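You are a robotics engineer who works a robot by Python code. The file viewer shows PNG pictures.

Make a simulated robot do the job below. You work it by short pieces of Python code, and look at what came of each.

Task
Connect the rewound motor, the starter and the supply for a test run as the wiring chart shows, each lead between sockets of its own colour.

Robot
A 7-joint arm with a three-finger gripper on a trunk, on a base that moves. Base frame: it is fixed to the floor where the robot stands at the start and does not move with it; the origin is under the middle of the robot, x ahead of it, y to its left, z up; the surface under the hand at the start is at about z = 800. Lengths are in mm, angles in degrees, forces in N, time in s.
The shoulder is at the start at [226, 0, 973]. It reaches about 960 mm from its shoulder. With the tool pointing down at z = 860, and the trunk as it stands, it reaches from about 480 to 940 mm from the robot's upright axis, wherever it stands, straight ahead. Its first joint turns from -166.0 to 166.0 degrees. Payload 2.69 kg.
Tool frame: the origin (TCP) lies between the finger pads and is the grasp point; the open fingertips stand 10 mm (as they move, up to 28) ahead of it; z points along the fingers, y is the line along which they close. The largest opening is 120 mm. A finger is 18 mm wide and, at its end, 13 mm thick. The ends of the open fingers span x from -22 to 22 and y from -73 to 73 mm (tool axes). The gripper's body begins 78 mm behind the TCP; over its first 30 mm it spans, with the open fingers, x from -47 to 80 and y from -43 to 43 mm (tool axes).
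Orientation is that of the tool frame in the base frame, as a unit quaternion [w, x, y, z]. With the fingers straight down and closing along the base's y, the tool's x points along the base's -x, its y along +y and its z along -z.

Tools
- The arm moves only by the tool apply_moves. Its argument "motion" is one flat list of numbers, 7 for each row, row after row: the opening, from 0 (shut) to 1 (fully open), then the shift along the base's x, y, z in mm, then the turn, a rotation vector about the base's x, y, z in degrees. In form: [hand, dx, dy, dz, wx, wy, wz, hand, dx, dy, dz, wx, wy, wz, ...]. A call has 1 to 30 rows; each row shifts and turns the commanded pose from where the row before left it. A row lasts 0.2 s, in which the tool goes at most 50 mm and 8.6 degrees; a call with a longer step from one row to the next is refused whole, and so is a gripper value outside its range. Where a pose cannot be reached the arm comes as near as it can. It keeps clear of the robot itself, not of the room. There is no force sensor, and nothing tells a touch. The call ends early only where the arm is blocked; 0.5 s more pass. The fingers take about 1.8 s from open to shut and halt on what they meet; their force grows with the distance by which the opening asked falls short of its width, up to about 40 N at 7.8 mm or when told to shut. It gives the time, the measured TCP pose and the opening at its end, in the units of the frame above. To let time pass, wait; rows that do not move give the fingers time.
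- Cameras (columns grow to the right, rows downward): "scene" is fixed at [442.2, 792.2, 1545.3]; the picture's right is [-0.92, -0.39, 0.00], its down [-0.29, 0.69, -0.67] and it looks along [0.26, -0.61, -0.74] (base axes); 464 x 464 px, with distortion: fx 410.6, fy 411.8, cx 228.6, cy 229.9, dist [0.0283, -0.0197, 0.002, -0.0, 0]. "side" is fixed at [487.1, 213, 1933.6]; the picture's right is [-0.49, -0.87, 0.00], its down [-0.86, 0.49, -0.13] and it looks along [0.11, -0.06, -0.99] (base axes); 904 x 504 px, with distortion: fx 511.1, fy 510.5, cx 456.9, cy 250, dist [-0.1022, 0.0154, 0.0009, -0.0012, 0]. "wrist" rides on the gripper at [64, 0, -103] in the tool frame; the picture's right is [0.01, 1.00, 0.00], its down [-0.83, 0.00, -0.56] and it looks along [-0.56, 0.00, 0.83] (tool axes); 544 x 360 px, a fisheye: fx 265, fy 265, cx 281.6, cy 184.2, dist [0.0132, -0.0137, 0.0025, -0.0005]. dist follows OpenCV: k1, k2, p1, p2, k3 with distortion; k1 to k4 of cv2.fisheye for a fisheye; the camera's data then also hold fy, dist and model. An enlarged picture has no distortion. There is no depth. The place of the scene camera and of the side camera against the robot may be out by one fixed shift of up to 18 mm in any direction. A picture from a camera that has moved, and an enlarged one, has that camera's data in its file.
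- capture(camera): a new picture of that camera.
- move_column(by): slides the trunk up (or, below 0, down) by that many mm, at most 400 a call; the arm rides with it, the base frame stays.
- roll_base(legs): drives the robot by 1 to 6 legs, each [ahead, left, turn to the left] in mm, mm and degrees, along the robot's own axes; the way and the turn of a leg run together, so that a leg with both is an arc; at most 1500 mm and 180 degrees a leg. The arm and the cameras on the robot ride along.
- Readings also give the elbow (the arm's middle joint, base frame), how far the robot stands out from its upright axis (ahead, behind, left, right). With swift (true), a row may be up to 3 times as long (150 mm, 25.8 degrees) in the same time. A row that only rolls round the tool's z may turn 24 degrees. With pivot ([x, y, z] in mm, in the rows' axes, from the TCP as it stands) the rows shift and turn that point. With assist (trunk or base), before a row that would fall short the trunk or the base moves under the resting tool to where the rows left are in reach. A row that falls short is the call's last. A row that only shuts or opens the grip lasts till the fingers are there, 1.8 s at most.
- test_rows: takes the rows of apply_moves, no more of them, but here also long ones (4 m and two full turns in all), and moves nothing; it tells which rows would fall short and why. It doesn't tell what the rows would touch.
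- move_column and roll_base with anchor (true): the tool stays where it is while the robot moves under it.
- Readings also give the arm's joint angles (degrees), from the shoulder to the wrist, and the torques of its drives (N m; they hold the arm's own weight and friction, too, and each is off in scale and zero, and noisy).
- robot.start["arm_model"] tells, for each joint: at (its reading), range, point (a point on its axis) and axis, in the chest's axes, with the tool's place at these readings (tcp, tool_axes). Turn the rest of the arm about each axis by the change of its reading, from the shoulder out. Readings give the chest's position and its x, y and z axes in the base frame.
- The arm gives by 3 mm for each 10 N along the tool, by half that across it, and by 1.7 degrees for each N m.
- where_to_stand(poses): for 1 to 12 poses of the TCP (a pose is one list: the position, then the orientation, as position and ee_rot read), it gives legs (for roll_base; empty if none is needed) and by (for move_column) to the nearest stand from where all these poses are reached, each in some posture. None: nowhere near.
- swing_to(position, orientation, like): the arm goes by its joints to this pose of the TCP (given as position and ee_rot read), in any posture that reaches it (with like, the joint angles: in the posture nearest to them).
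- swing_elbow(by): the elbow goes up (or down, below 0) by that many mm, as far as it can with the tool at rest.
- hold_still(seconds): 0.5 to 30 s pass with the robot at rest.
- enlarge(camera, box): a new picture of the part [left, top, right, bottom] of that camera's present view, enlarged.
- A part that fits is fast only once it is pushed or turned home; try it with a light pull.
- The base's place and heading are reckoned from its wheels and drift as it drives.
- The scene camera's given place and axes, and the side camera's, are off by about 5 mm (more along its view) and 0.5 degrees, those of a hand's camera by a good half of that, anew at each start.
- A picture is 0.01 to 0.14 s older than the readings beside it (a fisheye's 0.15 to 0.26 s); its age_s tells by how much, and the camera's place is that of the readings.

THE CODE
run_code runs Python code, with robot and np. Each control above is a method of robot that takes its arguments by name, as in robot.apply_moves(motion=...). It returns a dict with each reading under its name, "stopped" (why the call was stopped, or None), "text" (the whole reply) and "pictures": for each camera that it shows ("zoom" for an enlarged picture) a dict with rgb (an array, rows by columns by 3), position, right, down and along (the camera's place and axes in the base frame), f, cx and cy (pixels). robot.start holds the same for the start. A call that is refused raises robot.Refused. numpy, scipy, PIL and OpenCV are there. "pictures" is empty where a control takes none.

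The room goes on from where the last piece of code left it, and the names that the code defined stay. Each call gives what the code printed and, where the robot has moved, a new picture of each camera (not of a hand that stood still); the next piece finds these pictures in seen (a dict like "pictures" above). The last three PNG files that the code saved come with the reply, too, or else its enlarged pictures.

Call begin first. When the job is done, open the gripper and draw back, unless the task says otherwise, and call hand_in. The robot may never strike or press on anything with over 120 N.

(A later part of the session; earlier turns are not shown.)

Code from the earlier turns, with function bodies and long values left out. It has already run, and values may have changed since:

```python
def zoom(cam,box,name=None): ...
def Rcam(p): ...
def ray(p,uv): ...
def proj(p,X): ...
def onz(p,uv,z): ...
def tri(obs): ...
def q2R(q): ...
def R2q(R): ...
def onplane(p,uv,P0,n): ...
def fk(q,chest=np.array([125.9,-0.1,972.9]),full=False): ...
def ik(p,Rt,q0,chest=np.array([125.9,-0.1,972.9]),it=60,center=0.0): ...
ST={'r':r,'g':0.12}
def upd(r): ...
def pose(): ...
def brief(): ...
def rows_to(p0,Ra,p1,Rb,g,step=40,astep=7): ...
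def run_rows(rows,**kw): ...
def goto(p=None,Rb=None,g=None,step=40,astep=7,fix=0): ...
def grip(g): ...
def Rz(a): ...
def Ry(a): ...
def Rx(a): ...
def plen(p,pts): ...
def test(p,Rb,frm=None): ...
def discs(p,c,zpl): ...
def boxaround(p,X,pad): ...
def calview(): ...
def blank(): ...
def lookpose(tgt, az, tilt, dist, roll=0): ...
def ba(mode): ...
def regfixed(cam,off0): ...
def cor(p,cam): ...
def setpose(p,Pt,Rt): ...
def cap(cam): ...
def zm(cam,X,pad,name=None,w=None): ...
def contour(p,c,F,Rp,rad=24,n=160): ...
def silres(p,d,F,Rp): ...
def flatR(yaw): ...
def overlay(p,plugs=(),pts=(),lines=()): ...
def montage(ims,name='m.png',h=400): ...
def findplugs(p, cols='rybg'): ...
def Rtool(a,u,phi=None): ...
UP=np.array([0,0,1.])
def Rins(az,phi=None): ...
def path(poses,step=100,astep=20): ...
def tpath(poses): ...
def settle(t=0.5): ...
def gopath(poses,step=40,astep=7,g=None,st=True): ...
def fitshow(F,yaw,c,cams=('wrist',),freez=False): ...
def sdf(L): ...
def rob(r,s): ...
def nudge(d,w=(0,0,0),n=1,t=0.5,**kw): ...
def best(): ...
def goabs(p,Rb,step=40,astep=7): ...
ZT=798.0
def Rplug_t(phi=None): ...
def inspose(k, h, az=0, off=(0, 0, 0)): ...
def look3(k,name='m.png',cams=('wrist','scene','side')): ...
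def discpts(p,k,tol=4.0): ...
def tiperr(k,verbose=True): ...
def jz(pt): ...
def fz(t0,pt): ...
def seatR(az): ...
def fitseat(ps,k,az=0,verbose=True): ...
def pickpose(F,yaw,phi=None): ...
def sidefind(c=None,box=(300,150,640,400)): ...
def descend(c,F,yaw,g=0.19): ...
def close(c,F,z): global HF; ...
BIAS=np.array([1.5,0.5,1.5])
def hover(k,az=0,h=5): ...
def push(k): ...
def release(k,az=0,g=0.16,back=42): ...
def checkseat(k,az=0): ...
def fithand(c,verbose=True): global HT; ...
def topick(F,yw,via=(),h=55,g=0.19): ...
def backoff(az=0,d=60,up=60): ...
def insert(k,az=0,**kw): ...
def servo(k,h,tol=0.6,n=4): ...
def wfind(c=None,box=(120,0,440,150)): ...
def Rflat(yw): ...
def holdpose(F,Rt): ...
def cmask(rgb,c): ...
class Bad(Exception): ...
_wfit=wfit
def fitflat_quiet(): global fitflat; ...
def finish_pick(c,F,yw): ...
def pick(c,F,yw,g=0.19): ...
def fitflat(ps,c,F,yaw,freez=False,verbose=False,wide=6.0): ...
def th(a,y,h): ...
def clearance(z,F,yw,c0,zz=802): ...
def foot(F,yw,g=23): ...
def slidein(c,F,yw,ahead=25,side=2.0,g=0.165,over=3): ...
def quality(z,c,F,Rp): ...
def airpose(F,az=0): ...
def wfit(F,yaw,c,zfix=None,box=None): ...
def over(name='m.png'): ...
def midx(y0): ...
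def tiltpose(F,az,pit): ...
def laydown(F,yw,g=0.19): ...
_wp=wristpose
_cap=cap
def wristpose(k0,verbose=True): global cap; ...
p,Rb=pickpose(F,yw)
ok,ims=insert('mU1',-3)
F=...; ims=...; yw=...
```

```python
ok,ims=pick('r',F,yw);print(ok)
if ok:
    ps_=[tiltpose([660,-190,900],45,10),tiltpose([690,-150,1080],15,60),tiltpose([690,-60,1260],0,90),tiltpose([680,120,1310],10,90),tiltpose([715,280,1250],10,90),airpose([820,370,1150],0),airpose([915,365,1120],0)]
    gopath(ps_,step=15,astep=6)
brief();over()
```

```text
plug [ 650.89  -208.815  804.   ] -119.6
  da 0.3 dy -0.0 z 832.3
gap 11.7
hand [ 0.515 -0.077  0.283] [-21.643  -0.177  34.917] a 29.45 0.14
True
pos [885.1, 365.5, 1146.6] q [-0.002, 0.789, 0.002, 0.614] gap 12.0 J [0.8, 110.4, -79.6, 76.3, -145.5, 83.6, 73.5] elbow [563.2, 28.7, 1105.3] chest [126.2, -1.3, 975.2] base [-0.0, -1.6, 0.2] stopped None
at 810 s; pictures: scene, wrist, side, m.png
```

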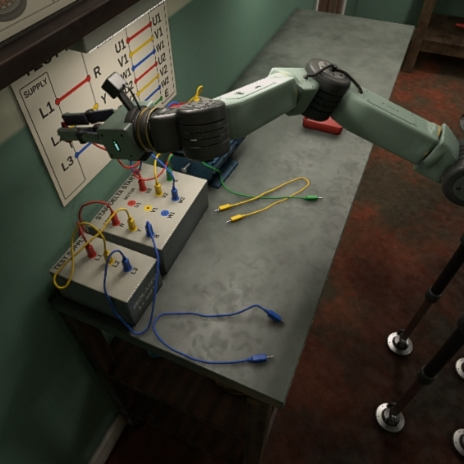

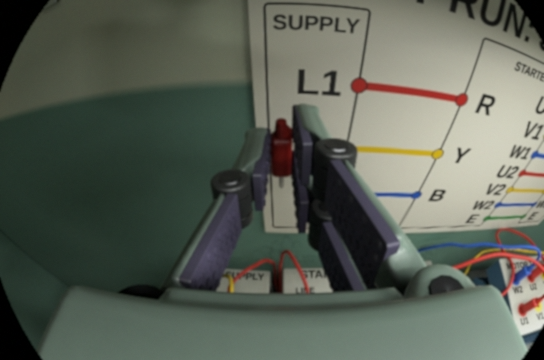

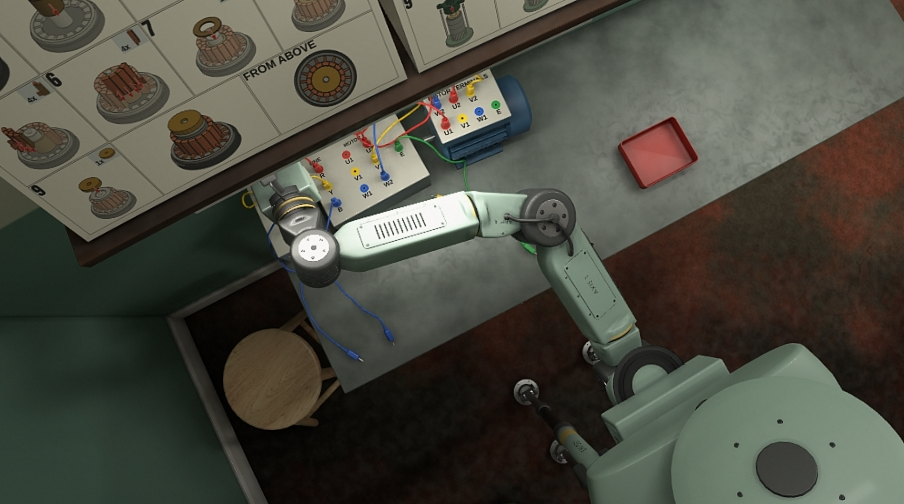

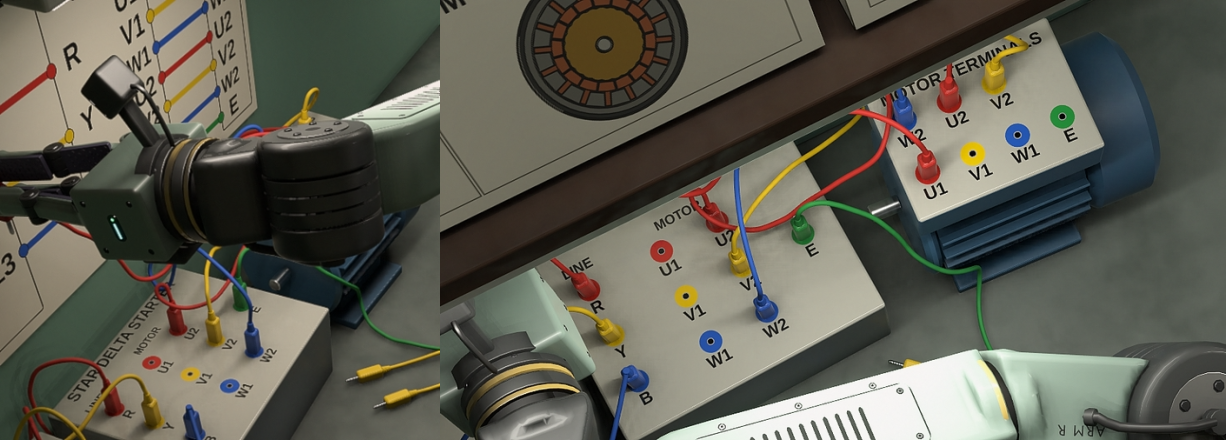

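```python
gopath([airpose([928,300,1060],-3),airpose([928,278,990],-4),inspose('sU1',28,-4,(10,2,0))],step=10,astep=6);brief();over()
```

```text
pos [879.6, 273.2, 960.6] q [0.023, 0.786, -0.031, 0.617] gap 12.0 J [15.5, 103.0, -94.8, 99.9, -154.5, 86.0, 96.1] elbow [571.3, -58.6, 1049.8] chest [125.3, 1.1, 974.6] base [-0.0, -1.6, 0.2] stopped None
at 815 s; pictures: scene, wrist, side, m.png
```

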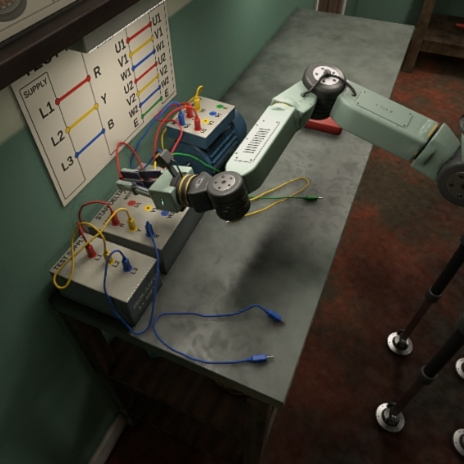

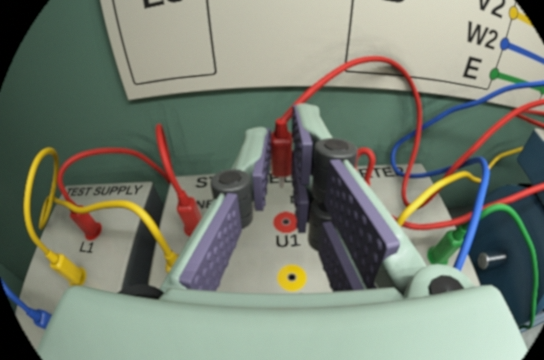

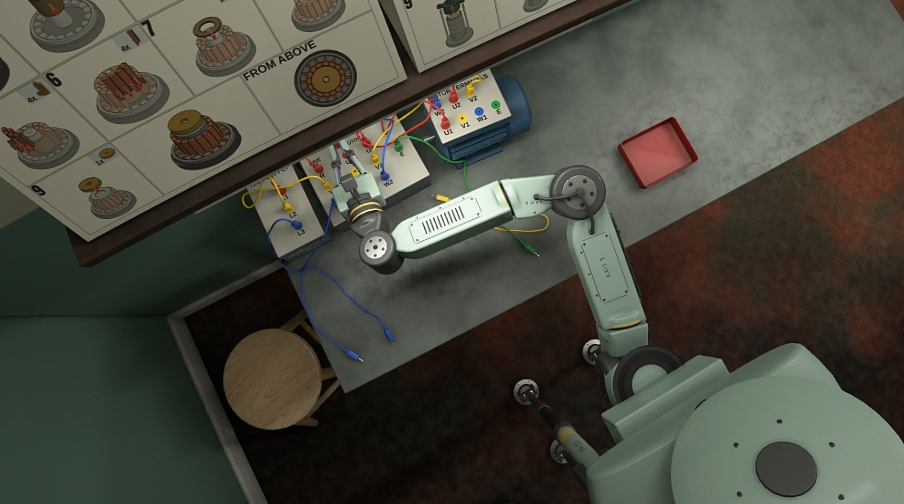

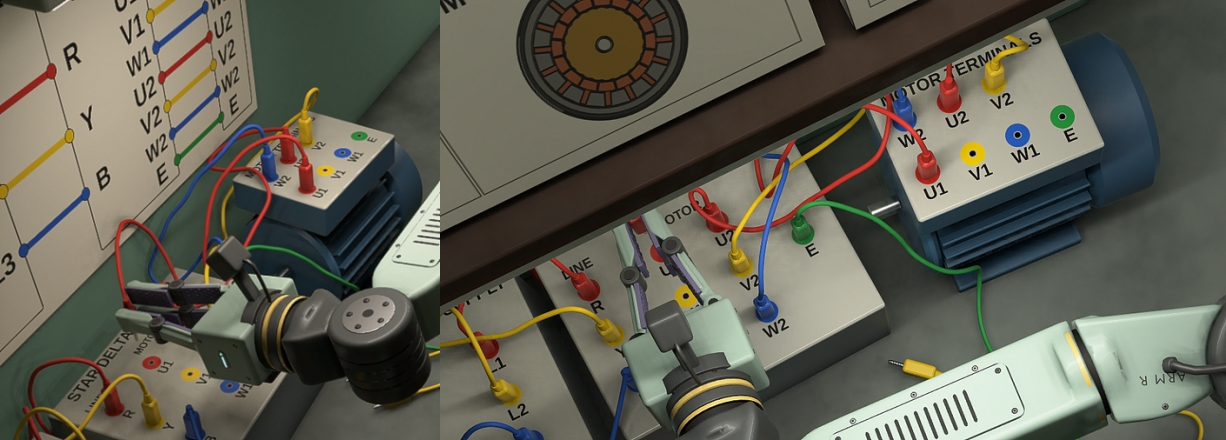

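```python
ok,ims=insert('sU1',-4,g=0.15,back=60);print(ok)
if ok:
    P,R=backoff(-4,d=70,up=50);gopath([(P,R)])
brief();montage(ims,h=280)
o,z=sidefind('yg',(410,130,640,280))
```

```text
tip [0.462 0.16  6.211] 2
 at -8: [ 0.269  0.02  -6.269] 2.2
 at -26: [  0.163   0.063 -13.731] 13.6 1
 eased: [ -0.015  -0.037 -13.679] 2.5 gap 12.0
seat sU1 [ 0.014 -0.148  0.    -3.971  0.177 -0.004] 0.07
True
off [-3.906  1.289 -1.496]
pos [738.3, 281.3, 981.6] q [0.019, 0.789, -0.028, 0.614] gap 17.9 J [15.4, 110.7, -91.9, 120.9, -145.1, 103.2, 106.6] elbow [559.5, -53.8, 1102.5] chest [125.6, 0.9, 976.3] base [-0.0, -1.6, 0.2] stopped None
y [742. 140.] 44
y [701. 164.] 48
at 828 s; pictures: scene, wrist, side, m.png
```

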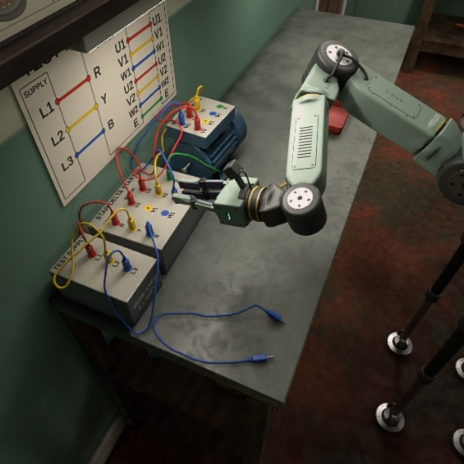

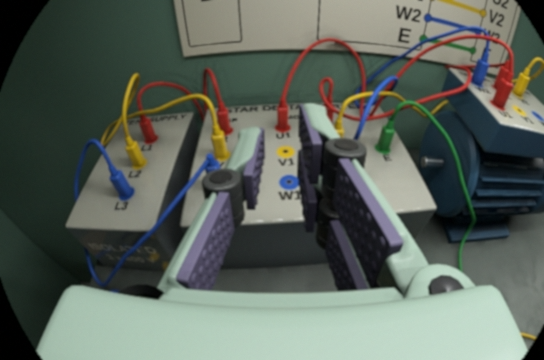

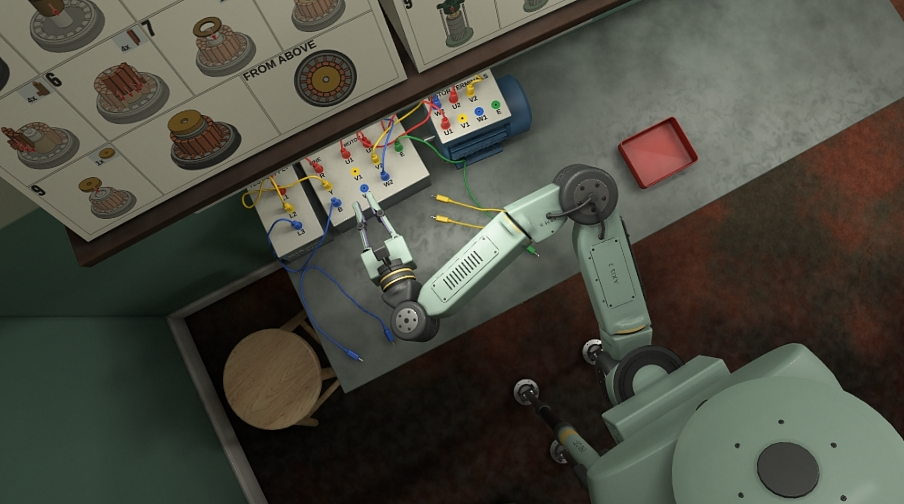

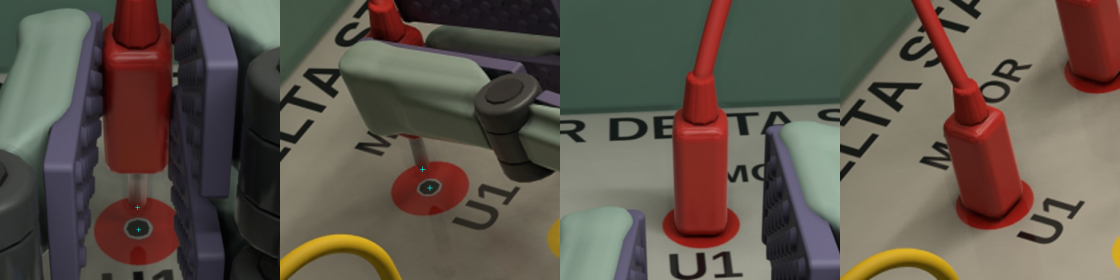

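```python
gopath([tiltpose([660,230,980],0,40),(np.array([600,110,950.]),Rflat(-160))],g=0.5)
w=cap('wrist');z=setpose(zoom('wrist',boxaround(w,[[680,90,800],[560,0,800],[600,80,800],[660,20,800]],20)),w['P'],w['R'])
montage([z['rgb'],zm('scene',[[750,170,800],[490,-30,800],[780,60,850]],10)['rgb']],h=500)
```

```text
off [ 4.3 -0.7  0.7]
at 832 s; pictures: scene, wrist, side, m.png
```

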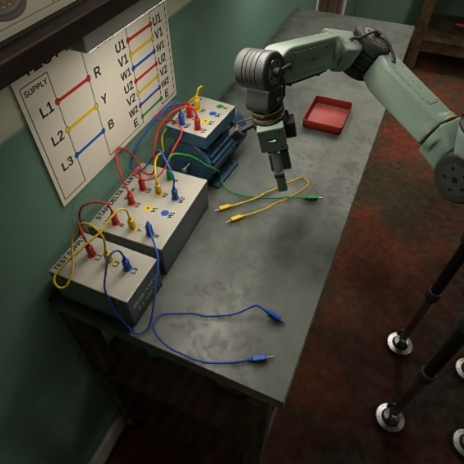

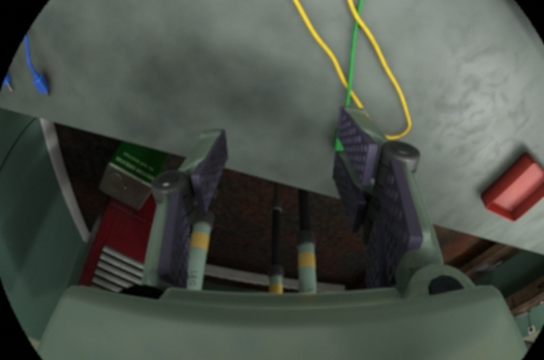

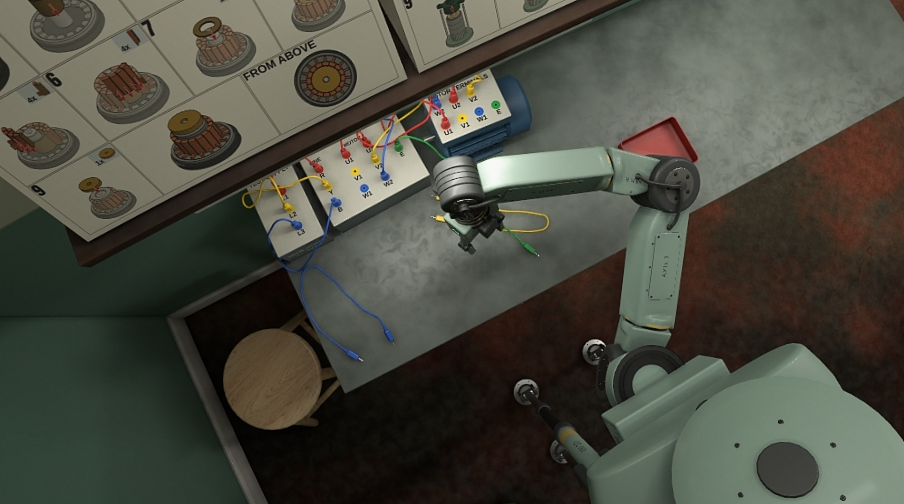

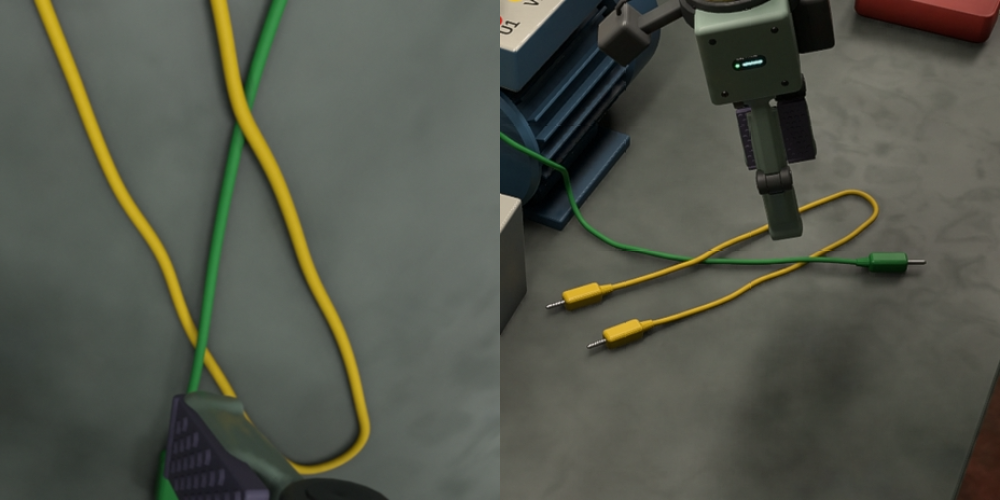

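```python
def vmove(c,F,yw,Fd,ywd,via=(),mirror=True,h=60,g=0.21):
    # plain upright pick-and-place of a lying plug; ywd is the unwrapped end heading
    o=180 if mirror else 0;Rv=lambda y:Rtool(Rz(y+o)[:,0],UP,0)
    cen=lambda F,y,hh:np.r_[(np.array(F[:2],float)-14*Rz(y)[:2,0]),ZT+29.8+hh]
    F=np.array([F[0],F[1],804.]);ST['g']=g
    if not gopath(list(via)+[(cen(F,yw,110),Rv(yw)),(cen(F,yw,50),Rv(yw))]):return False,[]
    F,yw,z=wfit(F,yw,c);goabs(cen(F,yw,16),Rv(yw),step=15);F,yw,z=wfit(F,yw,c);im=overlay(z,[(F,Rz(yw))])
    goabs(cen(F,yw,1.2),Rv(yw),step=5);grip(0);settle();gp=ST['r']['finger_gap'];print('gap',gp)
    if not 11<gp<13:return False,[im]
    ps_=[(cen(F,yw,25),Rv(yw))]+[(cen(F+(np.r_[Fd[:2],804]-F)*t,yw+(ywd-yw)*t,h),Rv(yw+(ywd-yw)*t)) for t in(0.25,0.5,0.75)]+[(cen(Fd,ywd,20),Rv(ywd))]
    if not gopath(ps_,step=14,astep=7):return False,[im]
    goabs(cen(Fd,ywd,1.8),Rv(ywd),step=5);grip(g);settle();nudge([0,0,60],n=3);return True,[im]
ok,ims=vmove('y',(742,140),44,(600,-170),-100,h=80);print(ok);brief();montage(ims,h=240)
```

```text
gap 12.4
True
pos [602.9, -154.9, 888.8] q [0.0, -0.642, 0.767, 0.0] gap 25.4 J [85.2, 109.5, -77.8, 117.6, -67.3, 91.3, 134.8] elbow [286.2, -331.3, 1104.5] chest [125.3, 0.2, 977.2] base [-0.0, -1.6, 0.2] stopped None
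at 850 s; pictures: scene, wrist, side, m.png
```

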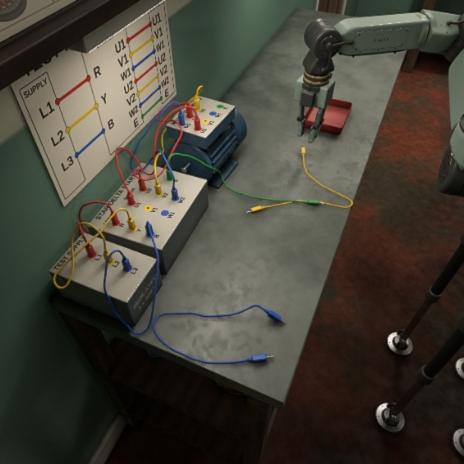

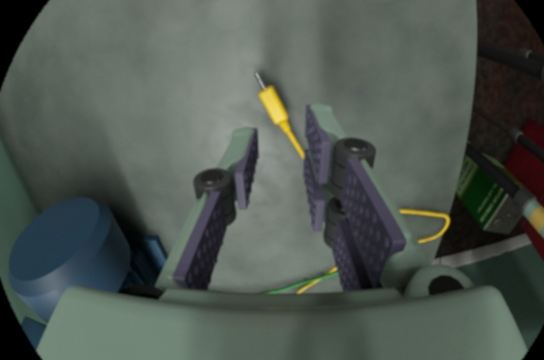

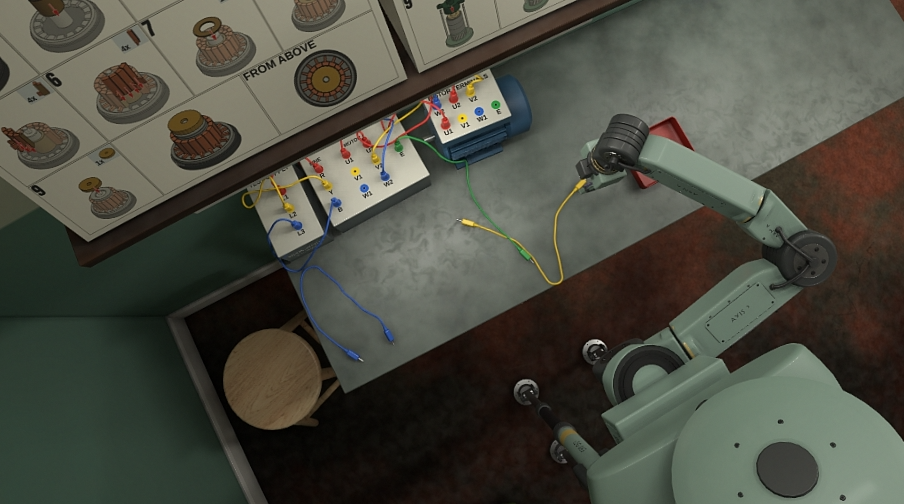

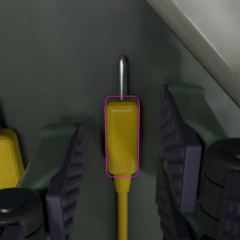

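```python
o,z=sidefind('yg',(440,160,620,300))
G=[x for x in o if x[0]=='g'][0];F,yw=G[1:]
gopath([(np.array([590,-80,950.]),Rflat(150)),(pickpose(F,yw)[0]+[0,0,110],Rflat(yw)),(pickpose(F,yw)[0]+[0,0,55],Rflat(yw))],g=0.19);brief()
F,yw,z=_wfit(F,yw,'g');print(F,yw,quality(z,'g',F,Rz(yw)),clearance(z,F,yw,'g'))
montage([overlay(z,[(F,Rz(yw))],lines=foot(F,yw,22)),zoom('wrist',(200,10,370,170))['rgb'],zm('scene',[F,F-40*Rz(yw)[:,0]],14)['rgb']],h=380)
```

```text
y [ 612. -172.] -75
y [665. 116.] 43
g [518.  28.] -165
pos [543.2, 37.9, 889.3] q [0.018, 0.984, 0.134, -0.12] gap 22.3 J [57.6, 106.9, -75.1, 123.8, -56.5, 100.8, 54.6] elbow [439.7, -270.6, 1090.2] chest [126.0, 1.0, 976.0] base [-0.0, -1.6, 0.2] stopped None
[516.43   28.762 804.   ] -164.62710736861283 (np.float64(0.9587628865979382), np.int64(32)) {'y': (np.float64(9.0), None), 'g': (None, None)}
at 855 s; pictures: scene, wrist, side, m.png
```

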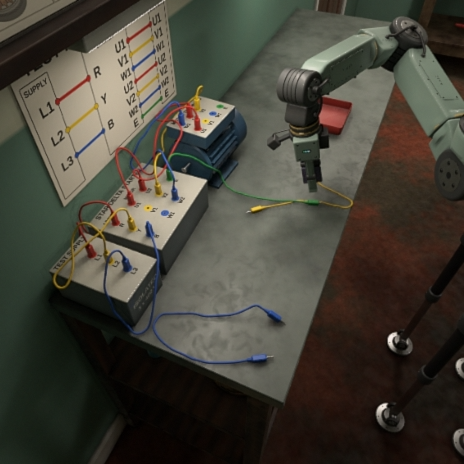

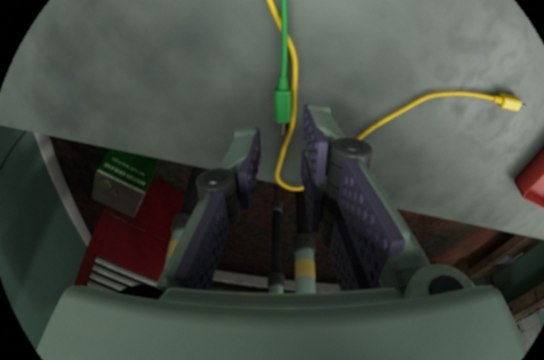

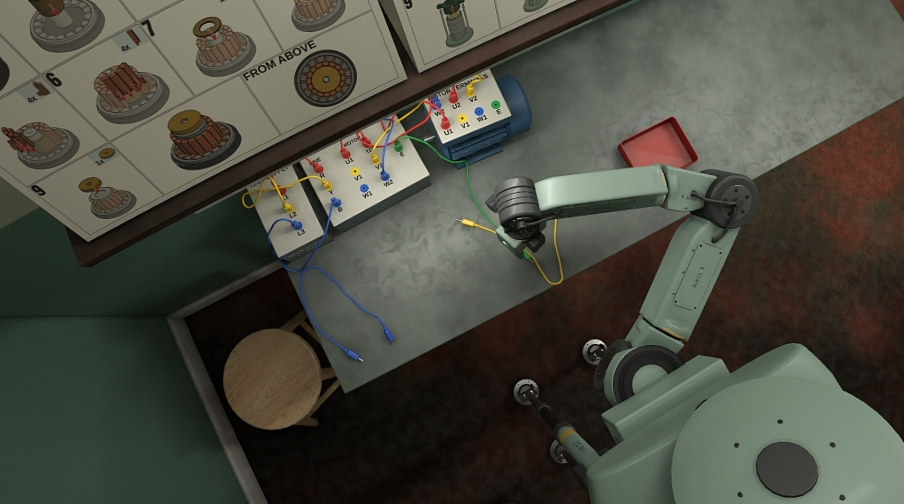

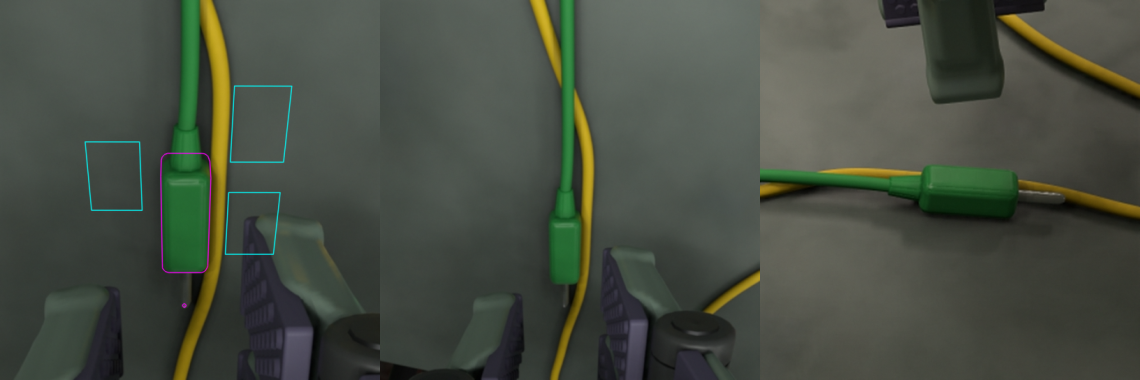

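```python
w=cap('wrist');print(onz(w,[(293,100),(290,130),(281,160),(279,178),(295,188)],802))
Rv=Rtool(Rz(-90)[:,0],UP,0)
if gopath([(np.array([482,62,880.]),Rv)],g=0.0):
    goabs(np.array([481,62,829.6]),Rv,step=10);goabs(np.array([484,0,829.6]),Rv,step=6);nudge([0,6,0],t=0);nudge([0,0,50],n=3)
    gopath([(pickpose(F,yw)[0]+[0,0,55],Rflat(yw))],g=0.19)
F,yw,z=_wfit(F,yw,'g');print(F,yw,quality(z,'g',F,Rz(yw)),clearance(z,F,yw,'g'));brief()
montage([overlay(z,[(F,Rz(yw))],lines=foot(F,yw,22))],h=300)
```

```text
[[533.933  25.949 802.   ]
 [506.907  20.15  802.   ]
 [473.605  18.373 802.   ]
 [450.995  14.065 802.   ]
 [441.44   -4.807 802.   ]]
[517.29   28.675 804.   ] -164.38274459900944 (np.float64(0.9545454545454546), np.int64(21)) {'y': (np.float64(9.0), None), 'g': (None, None)}
pos [543.7, 36.6, 888.4] q [0.019, 0.984, 0.132, -0.12] gap 22.8 J [59.3, 112.6, -77.9, 123.9, -54.0, 95.9, 51.4] elbow [423.3, -266.9, 1124.1] chest [126.2, 0.7, 977.4] base [-0.0, -1.6, 0.2] stopped None
at 868 s; pictures: scene, wrist, side, m.png
```

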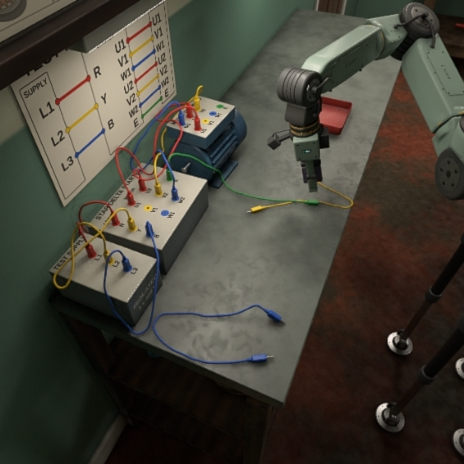

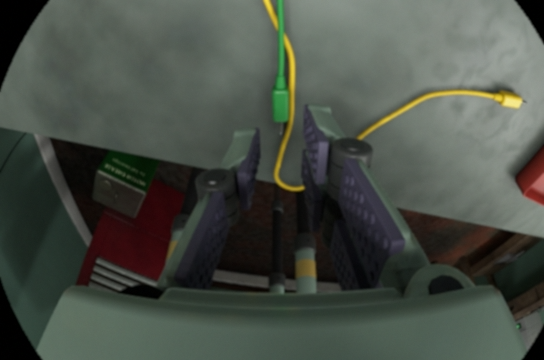

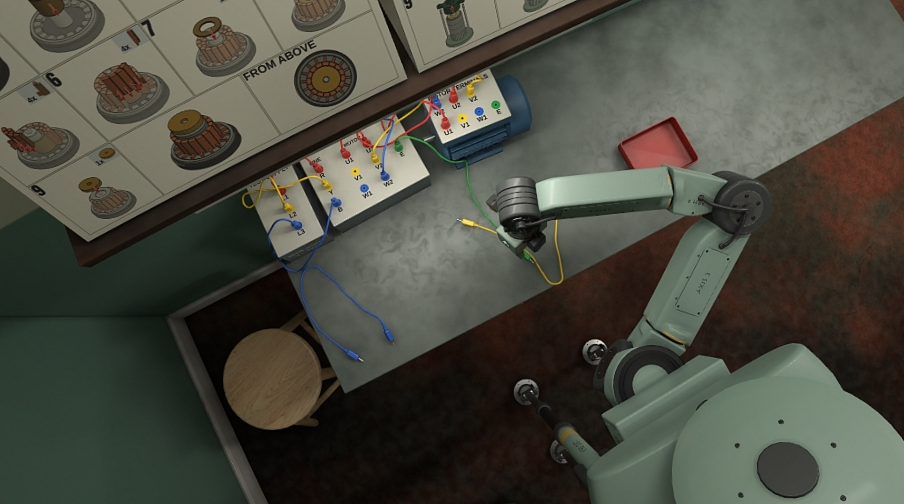

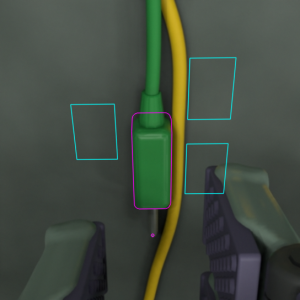

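```python
ok,ims=vmove('y',(611,-172),-75,(700,-250),-75,mirror=False,h=28);print(ok)
gopath([(np.array([600,-80,950.]),Rflat(-130)),(pickpose(F,yw)[0]+[0,0,55],Rflat(yw))],g=0.19)
F,yw,z=_wfit(F,yw,'g');print(F,yw,quality(z,'g',F,Rz(yw)),clearance(z,F,yw,'g'));brief()
montage([overlay(z,[(F,Rz(yw))],lines=foot(F,yw,22))],h=300)
```

```text
gap 11.9
True
[517.511  27.96  804.   ] -164.22169290420558 (np.float64(0.9897435897435898), np.int64(30)) {'y': (np.float64(21.2), None), 'g': (None, None)}
pos [545.4, 37.1, 889.3] q [0.019, 0.983, 0.133, -0.122] gap 22.4 J [58.8, 112.9, -78.1, 123.3, -53.6, 96.0, 51.0] elbow [426.2, -261.5, 1121.8] chest [126.1, 1.5, 973.8] base [-0.0, -1.6, 0.2] stopped None
at 888 s; pictures: scene, wrist, side, m.png
```

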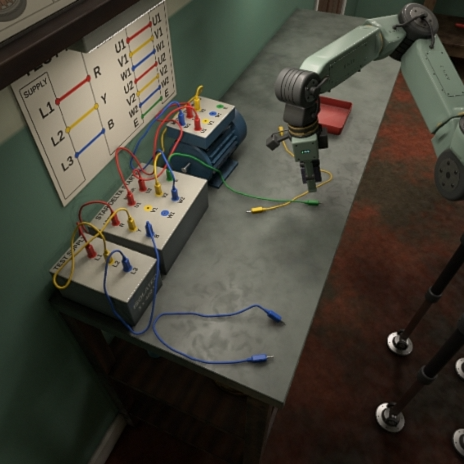

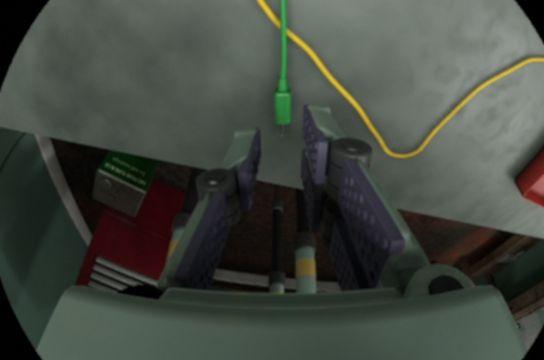

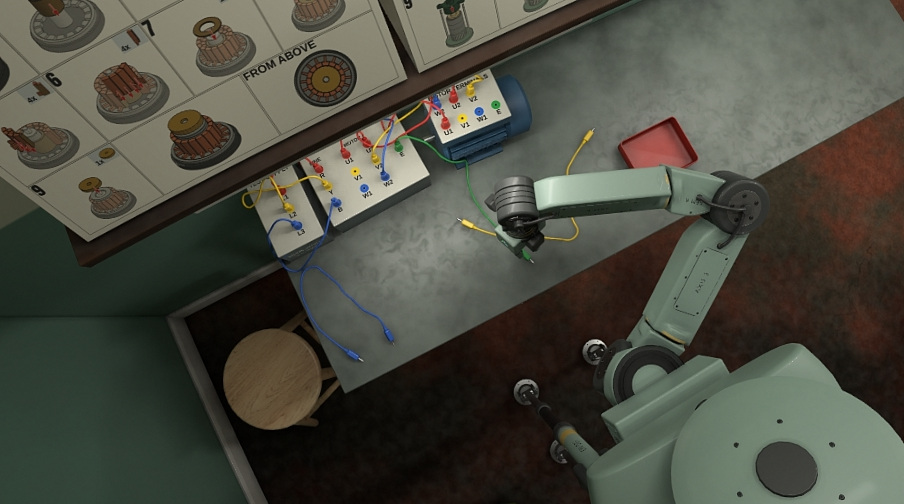

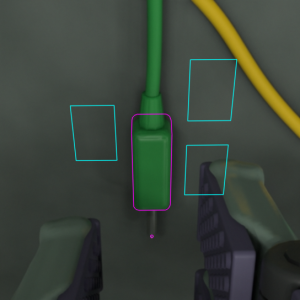

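```python
ok,ims=pick('g',F,yw,g=0.16);print(ok)
if ok:
    ps_=[tiltpose([560,45,900],10,10),tiltpose([670,80,1090],5,60),tiltpose([725,100,1250],0,90),airpose([790,-10,1215]),airpose([915,-75,1135]),airpose([925,-85,1050]),airpose([880,-70,1012],-3)]
    gopath(ps_,step=14,astep=6)
brief();over()
```

```text
plug [516.964  28.497 804.   ] -164.1
  da -0.8 dy -0.1 z 832.5
gap 11.9
hand [ 0.845 -0.005 -0.049] [-20.857  -0.105  34.887] a 28.68 0.3
True
pos [851.1, -68.6, 1040.8] q [0.016, 0.785, -0.018, 0.618] gap 11.9 J [63.1, 82.0, -63.8, 120.0, -146.5, 70.2, 54.7] elbow [420.1, -306.6, 931.0] chest [126.1, 0.7, 966.0] base [-0.0, -1.6, 0.2] stopped None
at 910 s; pictures: scene, wrist, side, m.png
```

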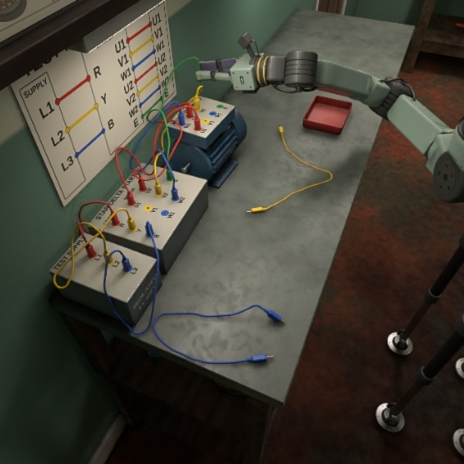

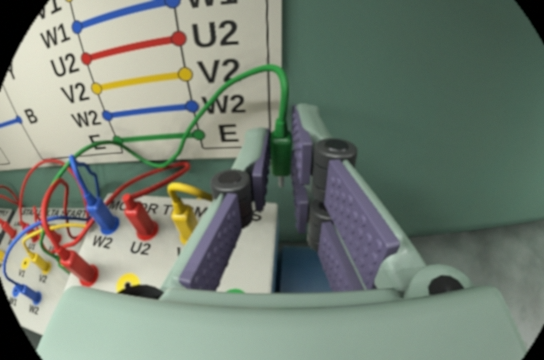

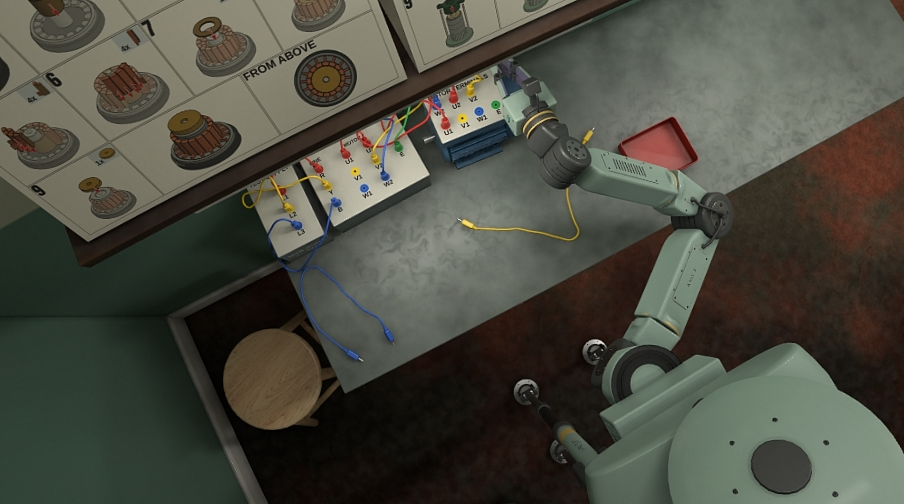

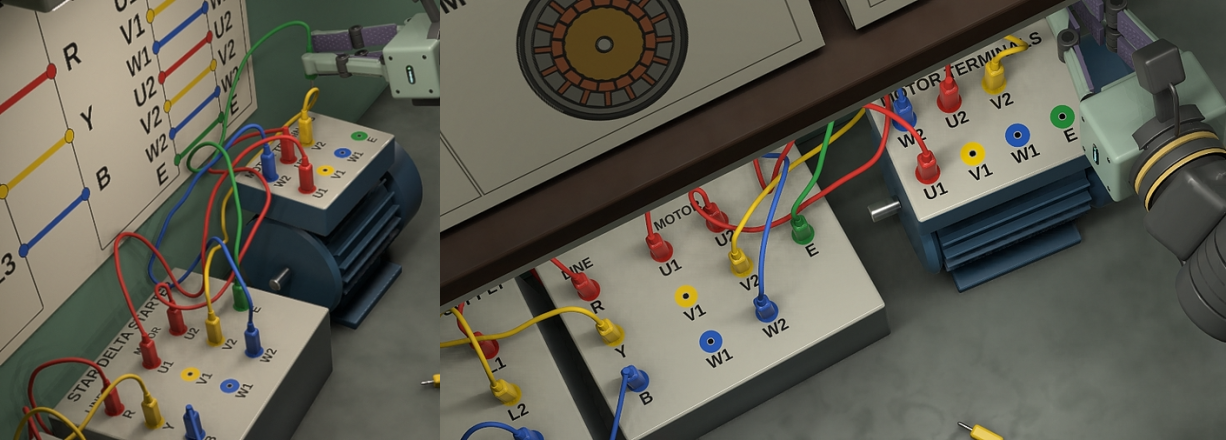

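```python
upd(robot.swing_elbow(by=110));settle()
gopath([inspose('mE',22,0,(0,-8,0))],step=10);brief()
ok,ims=insert('mE',0,back=36);print(ok)
if ok:
    P,R=backoff(0,d=10,up=50);gopath([(P,R)])
brief();montage(ims,h=280)
```

```text
pos [782.8, -47.7, 1037.4] q [0.001, 0.787, -0.003, 0.617] gap 11.9 J [76.0, 98.8, -71.8, 132.8, -141.6, 62.7, 74.5] elbow [341.4, -338.6, 1039.2] chest [126.3, -0.6, 971.7] base [-0.0, -1.6, 0.2] stopped None
  tip [0.028 0.084 5.077] 2
 at -8: [ 0.386  0.071 -7.363] 2.6
 at -26: [  0.394  -0.247 -13.785] 21.2 2
 eased: [  0.155  -0.17  -13.789] 6.0 gap 11.9
seat mE [ 0.005  0.169 -0.295  2.534 -0.272 -0.464] 0.16
True
pos [738.0, -38.4, 1065.0] q [-0.002, 0.789, 0.001, 0.615] gap 19.3 J [80.2, 101.8, -64.1, 137.9, -133.2, 65.2, 74.5] elbow [317.7, -340.8, 1055.6] chest [126.1, 0.8, 967.0] base [-0.0, -1.6, 0.2] stopped None
at 929 s; pictures: scene, wrist, side, m.png
```

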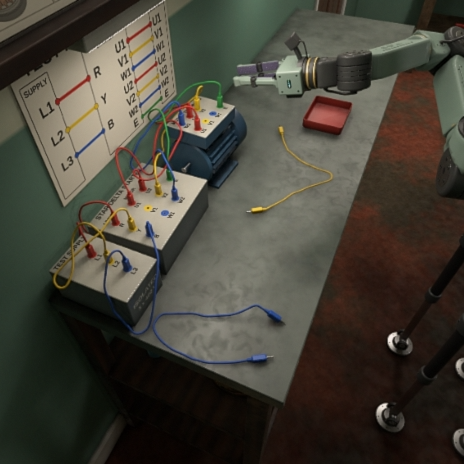

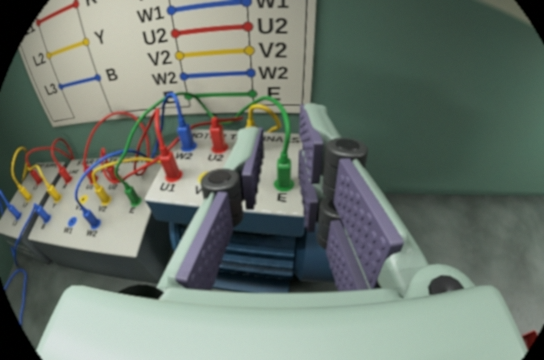

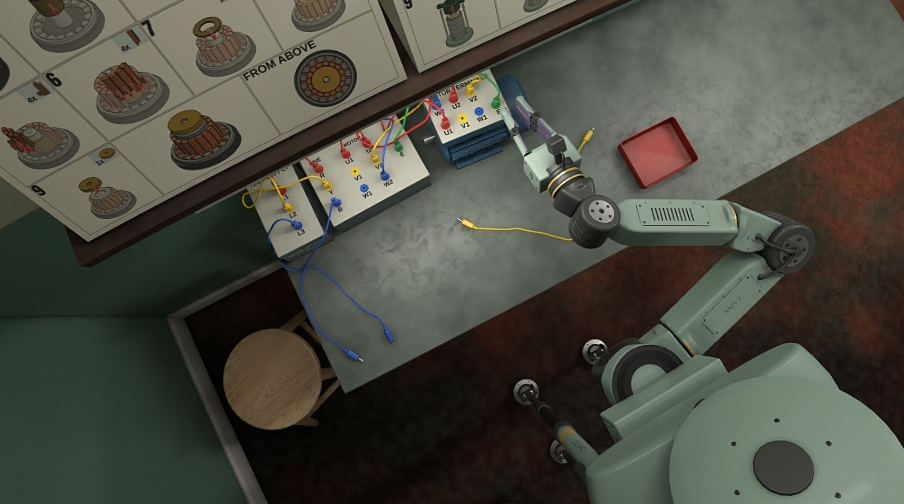

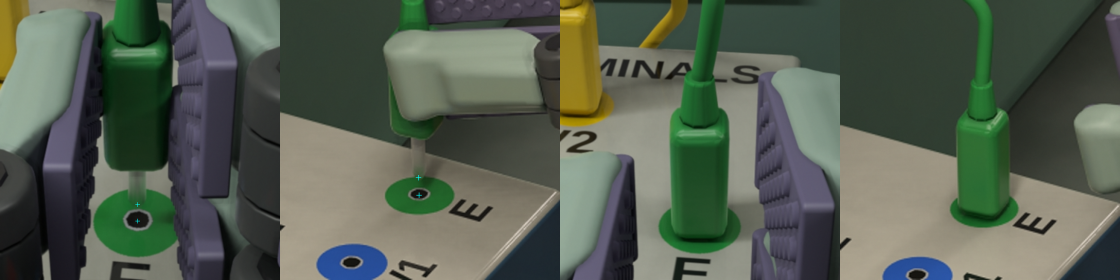

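```python
ok,ims=vmove('y',(665,116),43,(590,160),165,via=[tiltpose([680,20,1020],10,40)],h=35);print(ok)
o,z=sidefind('y',(540,100,640,190));F,yw=o[0][1:]
gopath([(np.array([640,20,960.]),Rflat(-20)),(pickpose(F,yw)[0]+[0,0,110],Rflat(yw)),(pickpose(F,yw)[0]+[0,0,50],Rflat(yw))],g=0.19)
F,yw,z=_wfit(F,yw,'y');print(F,yw,quality(z,'y',F,Rz(yw)),clearance(z,F,yw,'y'));brief()
montage([overlay(z,[(F,Rz(yw))],lines=foot(F,yw,22))],h=260)
```

```text
gap 12.1
True
y [ 703. -246.] -71
[ 702.135 -247.458  804.   ] -71.51080614861552 (np.float64(1.0), np.int64(29)) {'y': (None, None)}
pos [693.8, -218.1, 885.0] q [0.102, 0.574, 0.81, -0.07] gap 22.2 J [74.2, 103.8, -79.3, 104.2, -88.0, 99.4, -79.0] elbow [353.6, -325.0, 1060.6] chest [126.0, -0.2, 968.0] base [-0.0, -1.6, 0.2] stopped None
at 951 s; pictures: scene, wrist, side, m.png
```

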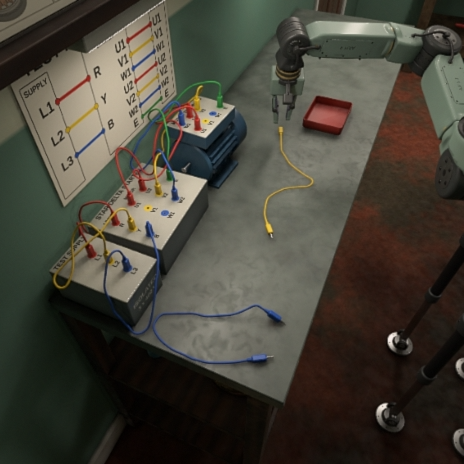

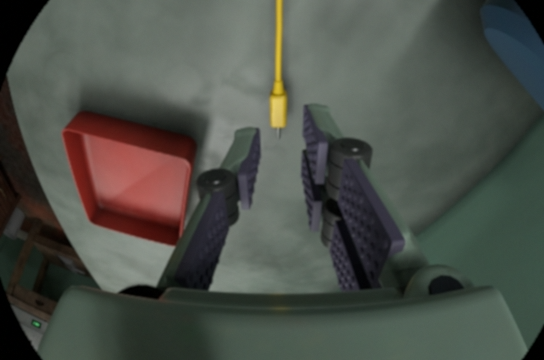

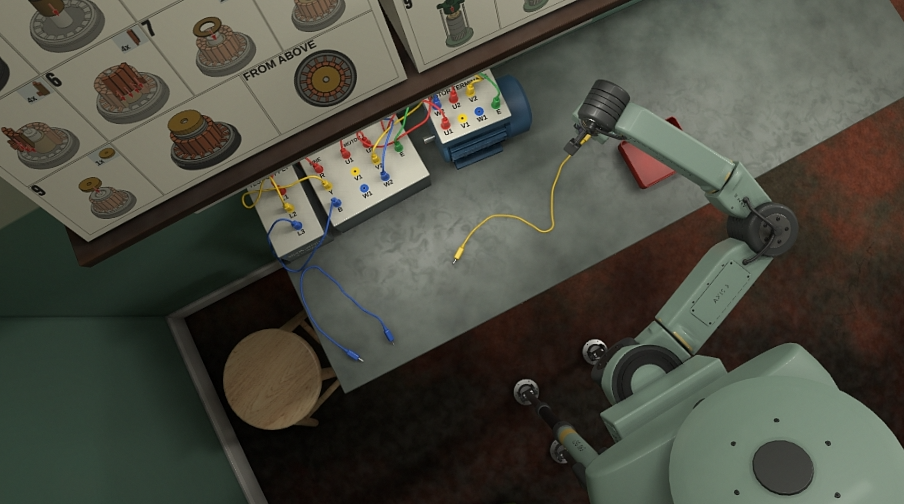

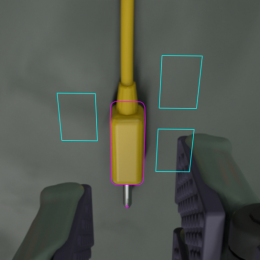

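```python
ok,ims=pick('y',F,yw);print(ok)
if ok:
    ps_=[tiltpose([690,-230,890],100,0),tiltpose([660,-170,960],20,25),tiltpose([690,-80,1070],0,80),inspose('mV1',65,-3,(-35,-15,0)),inspose('mV1',30,-3)]
    gopath(ps_,step=14,astep=7)
brief();over()
```

```text
plug [ 701.468 -246.696  804.   ] -71.3
  da 0.4 dy 0.3 z 832.6
gap 12.2
hand [ 1.277 -0.164  0.092] [-22.467  -0.264  35.119] a 30.3 0.18
True
pos [791.1, 32.4, 1048.0] q [0.016, 0.79, -0.018, 0.613] gap 12.0 J [61.7, 106.0, -72.4, 130.2, -141.1, 75.6, 83.4] elbow [422.5, -285.9, 1074.0] chest [125.0, -0.1, 966.5] base [-0.0, -1.6, 0.2] stopped None
at 968 s; pictures: scene, wrist, side, m.png
```

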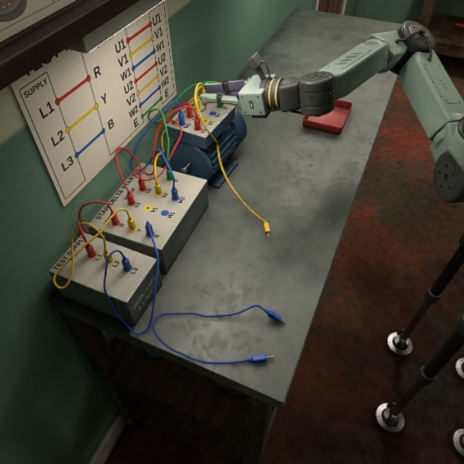

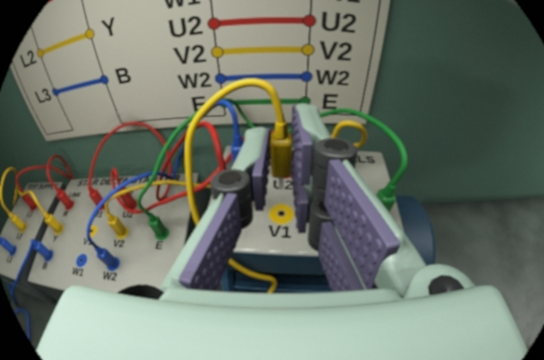

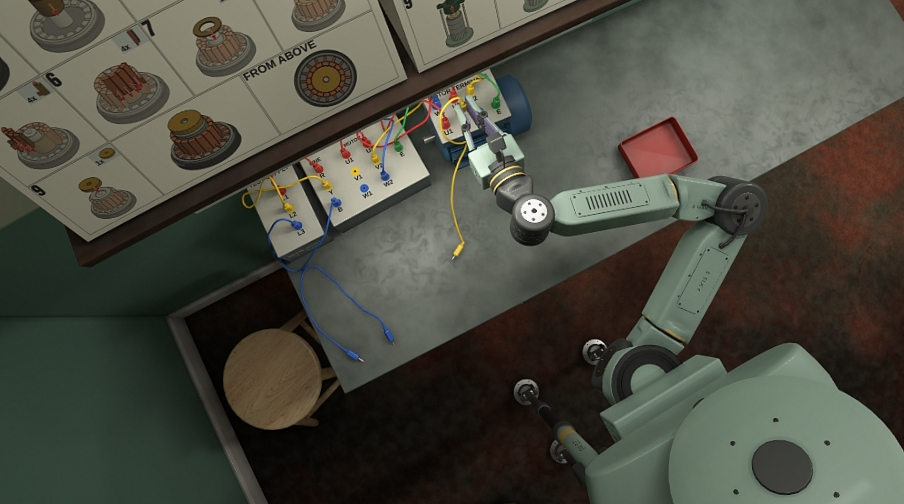

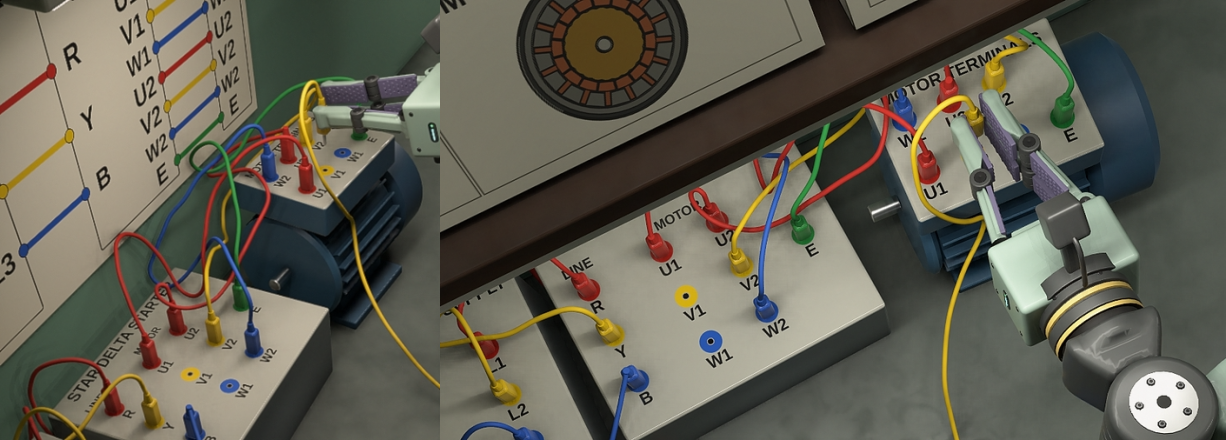

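```python
ok,ims=insert('mV1',-3,g=0.15,back=38);print(ok)
if ok:
    P,R=backoff(-3,d=25,up=45);gopath([(P,R)])
    o,z=sidefind('y',(420,210,500,290));F,yw=o[0][1:]
    gopath([tiltpose([660,110,1020],-20,35),(pickpose(F,yw)[0]+[0,0,110],Rflat(yw)),(pickpose(F,yw)[0]+[0,0,50],Rflat(yw))],g=0.19)
    F,yw,z=_wfit(F,yw,'y');print(F,yw,clearance(z,F,yw,'y'));ims=ims[2:]+[overlay(z,[(F,Rz(yw))],lines=foot(F,yw,22))]
brief();montage(ims,h=280)
```

```text
tip [0.279 0.061 4.021] 1
 at -8: [ 0.047 -0.174 -6.362] 3.2
 at -26: [  1.113  -1.292 -13.722] 16.9 0
 eased: [  0.9    -0.041 -14.376] 3.9 gap 12.0
seat mV1 [ 0.029 -0.156 -0.023 -0.923  0.497  0.095] 0.05
True
y [606. 169.] 118
[605.019 168.111 804.   ] 117.62181519273136 {'y': (None, None)}
pos [617.8, 145.6, 884.0] q [-0.061, 0.85, -0.513, -0.104] gap 23.2 J [45.3, 100.1, -74.7, 113.6, -64.3, 90.3, 134.2] elbow [499.9, -228.5, 1042.4] chest [126.1, -0.2, 968.6] base [-0.0, -1.6, 0.2] stopped None
at 985 s; pictures: scene, wrist, side, m.png
```

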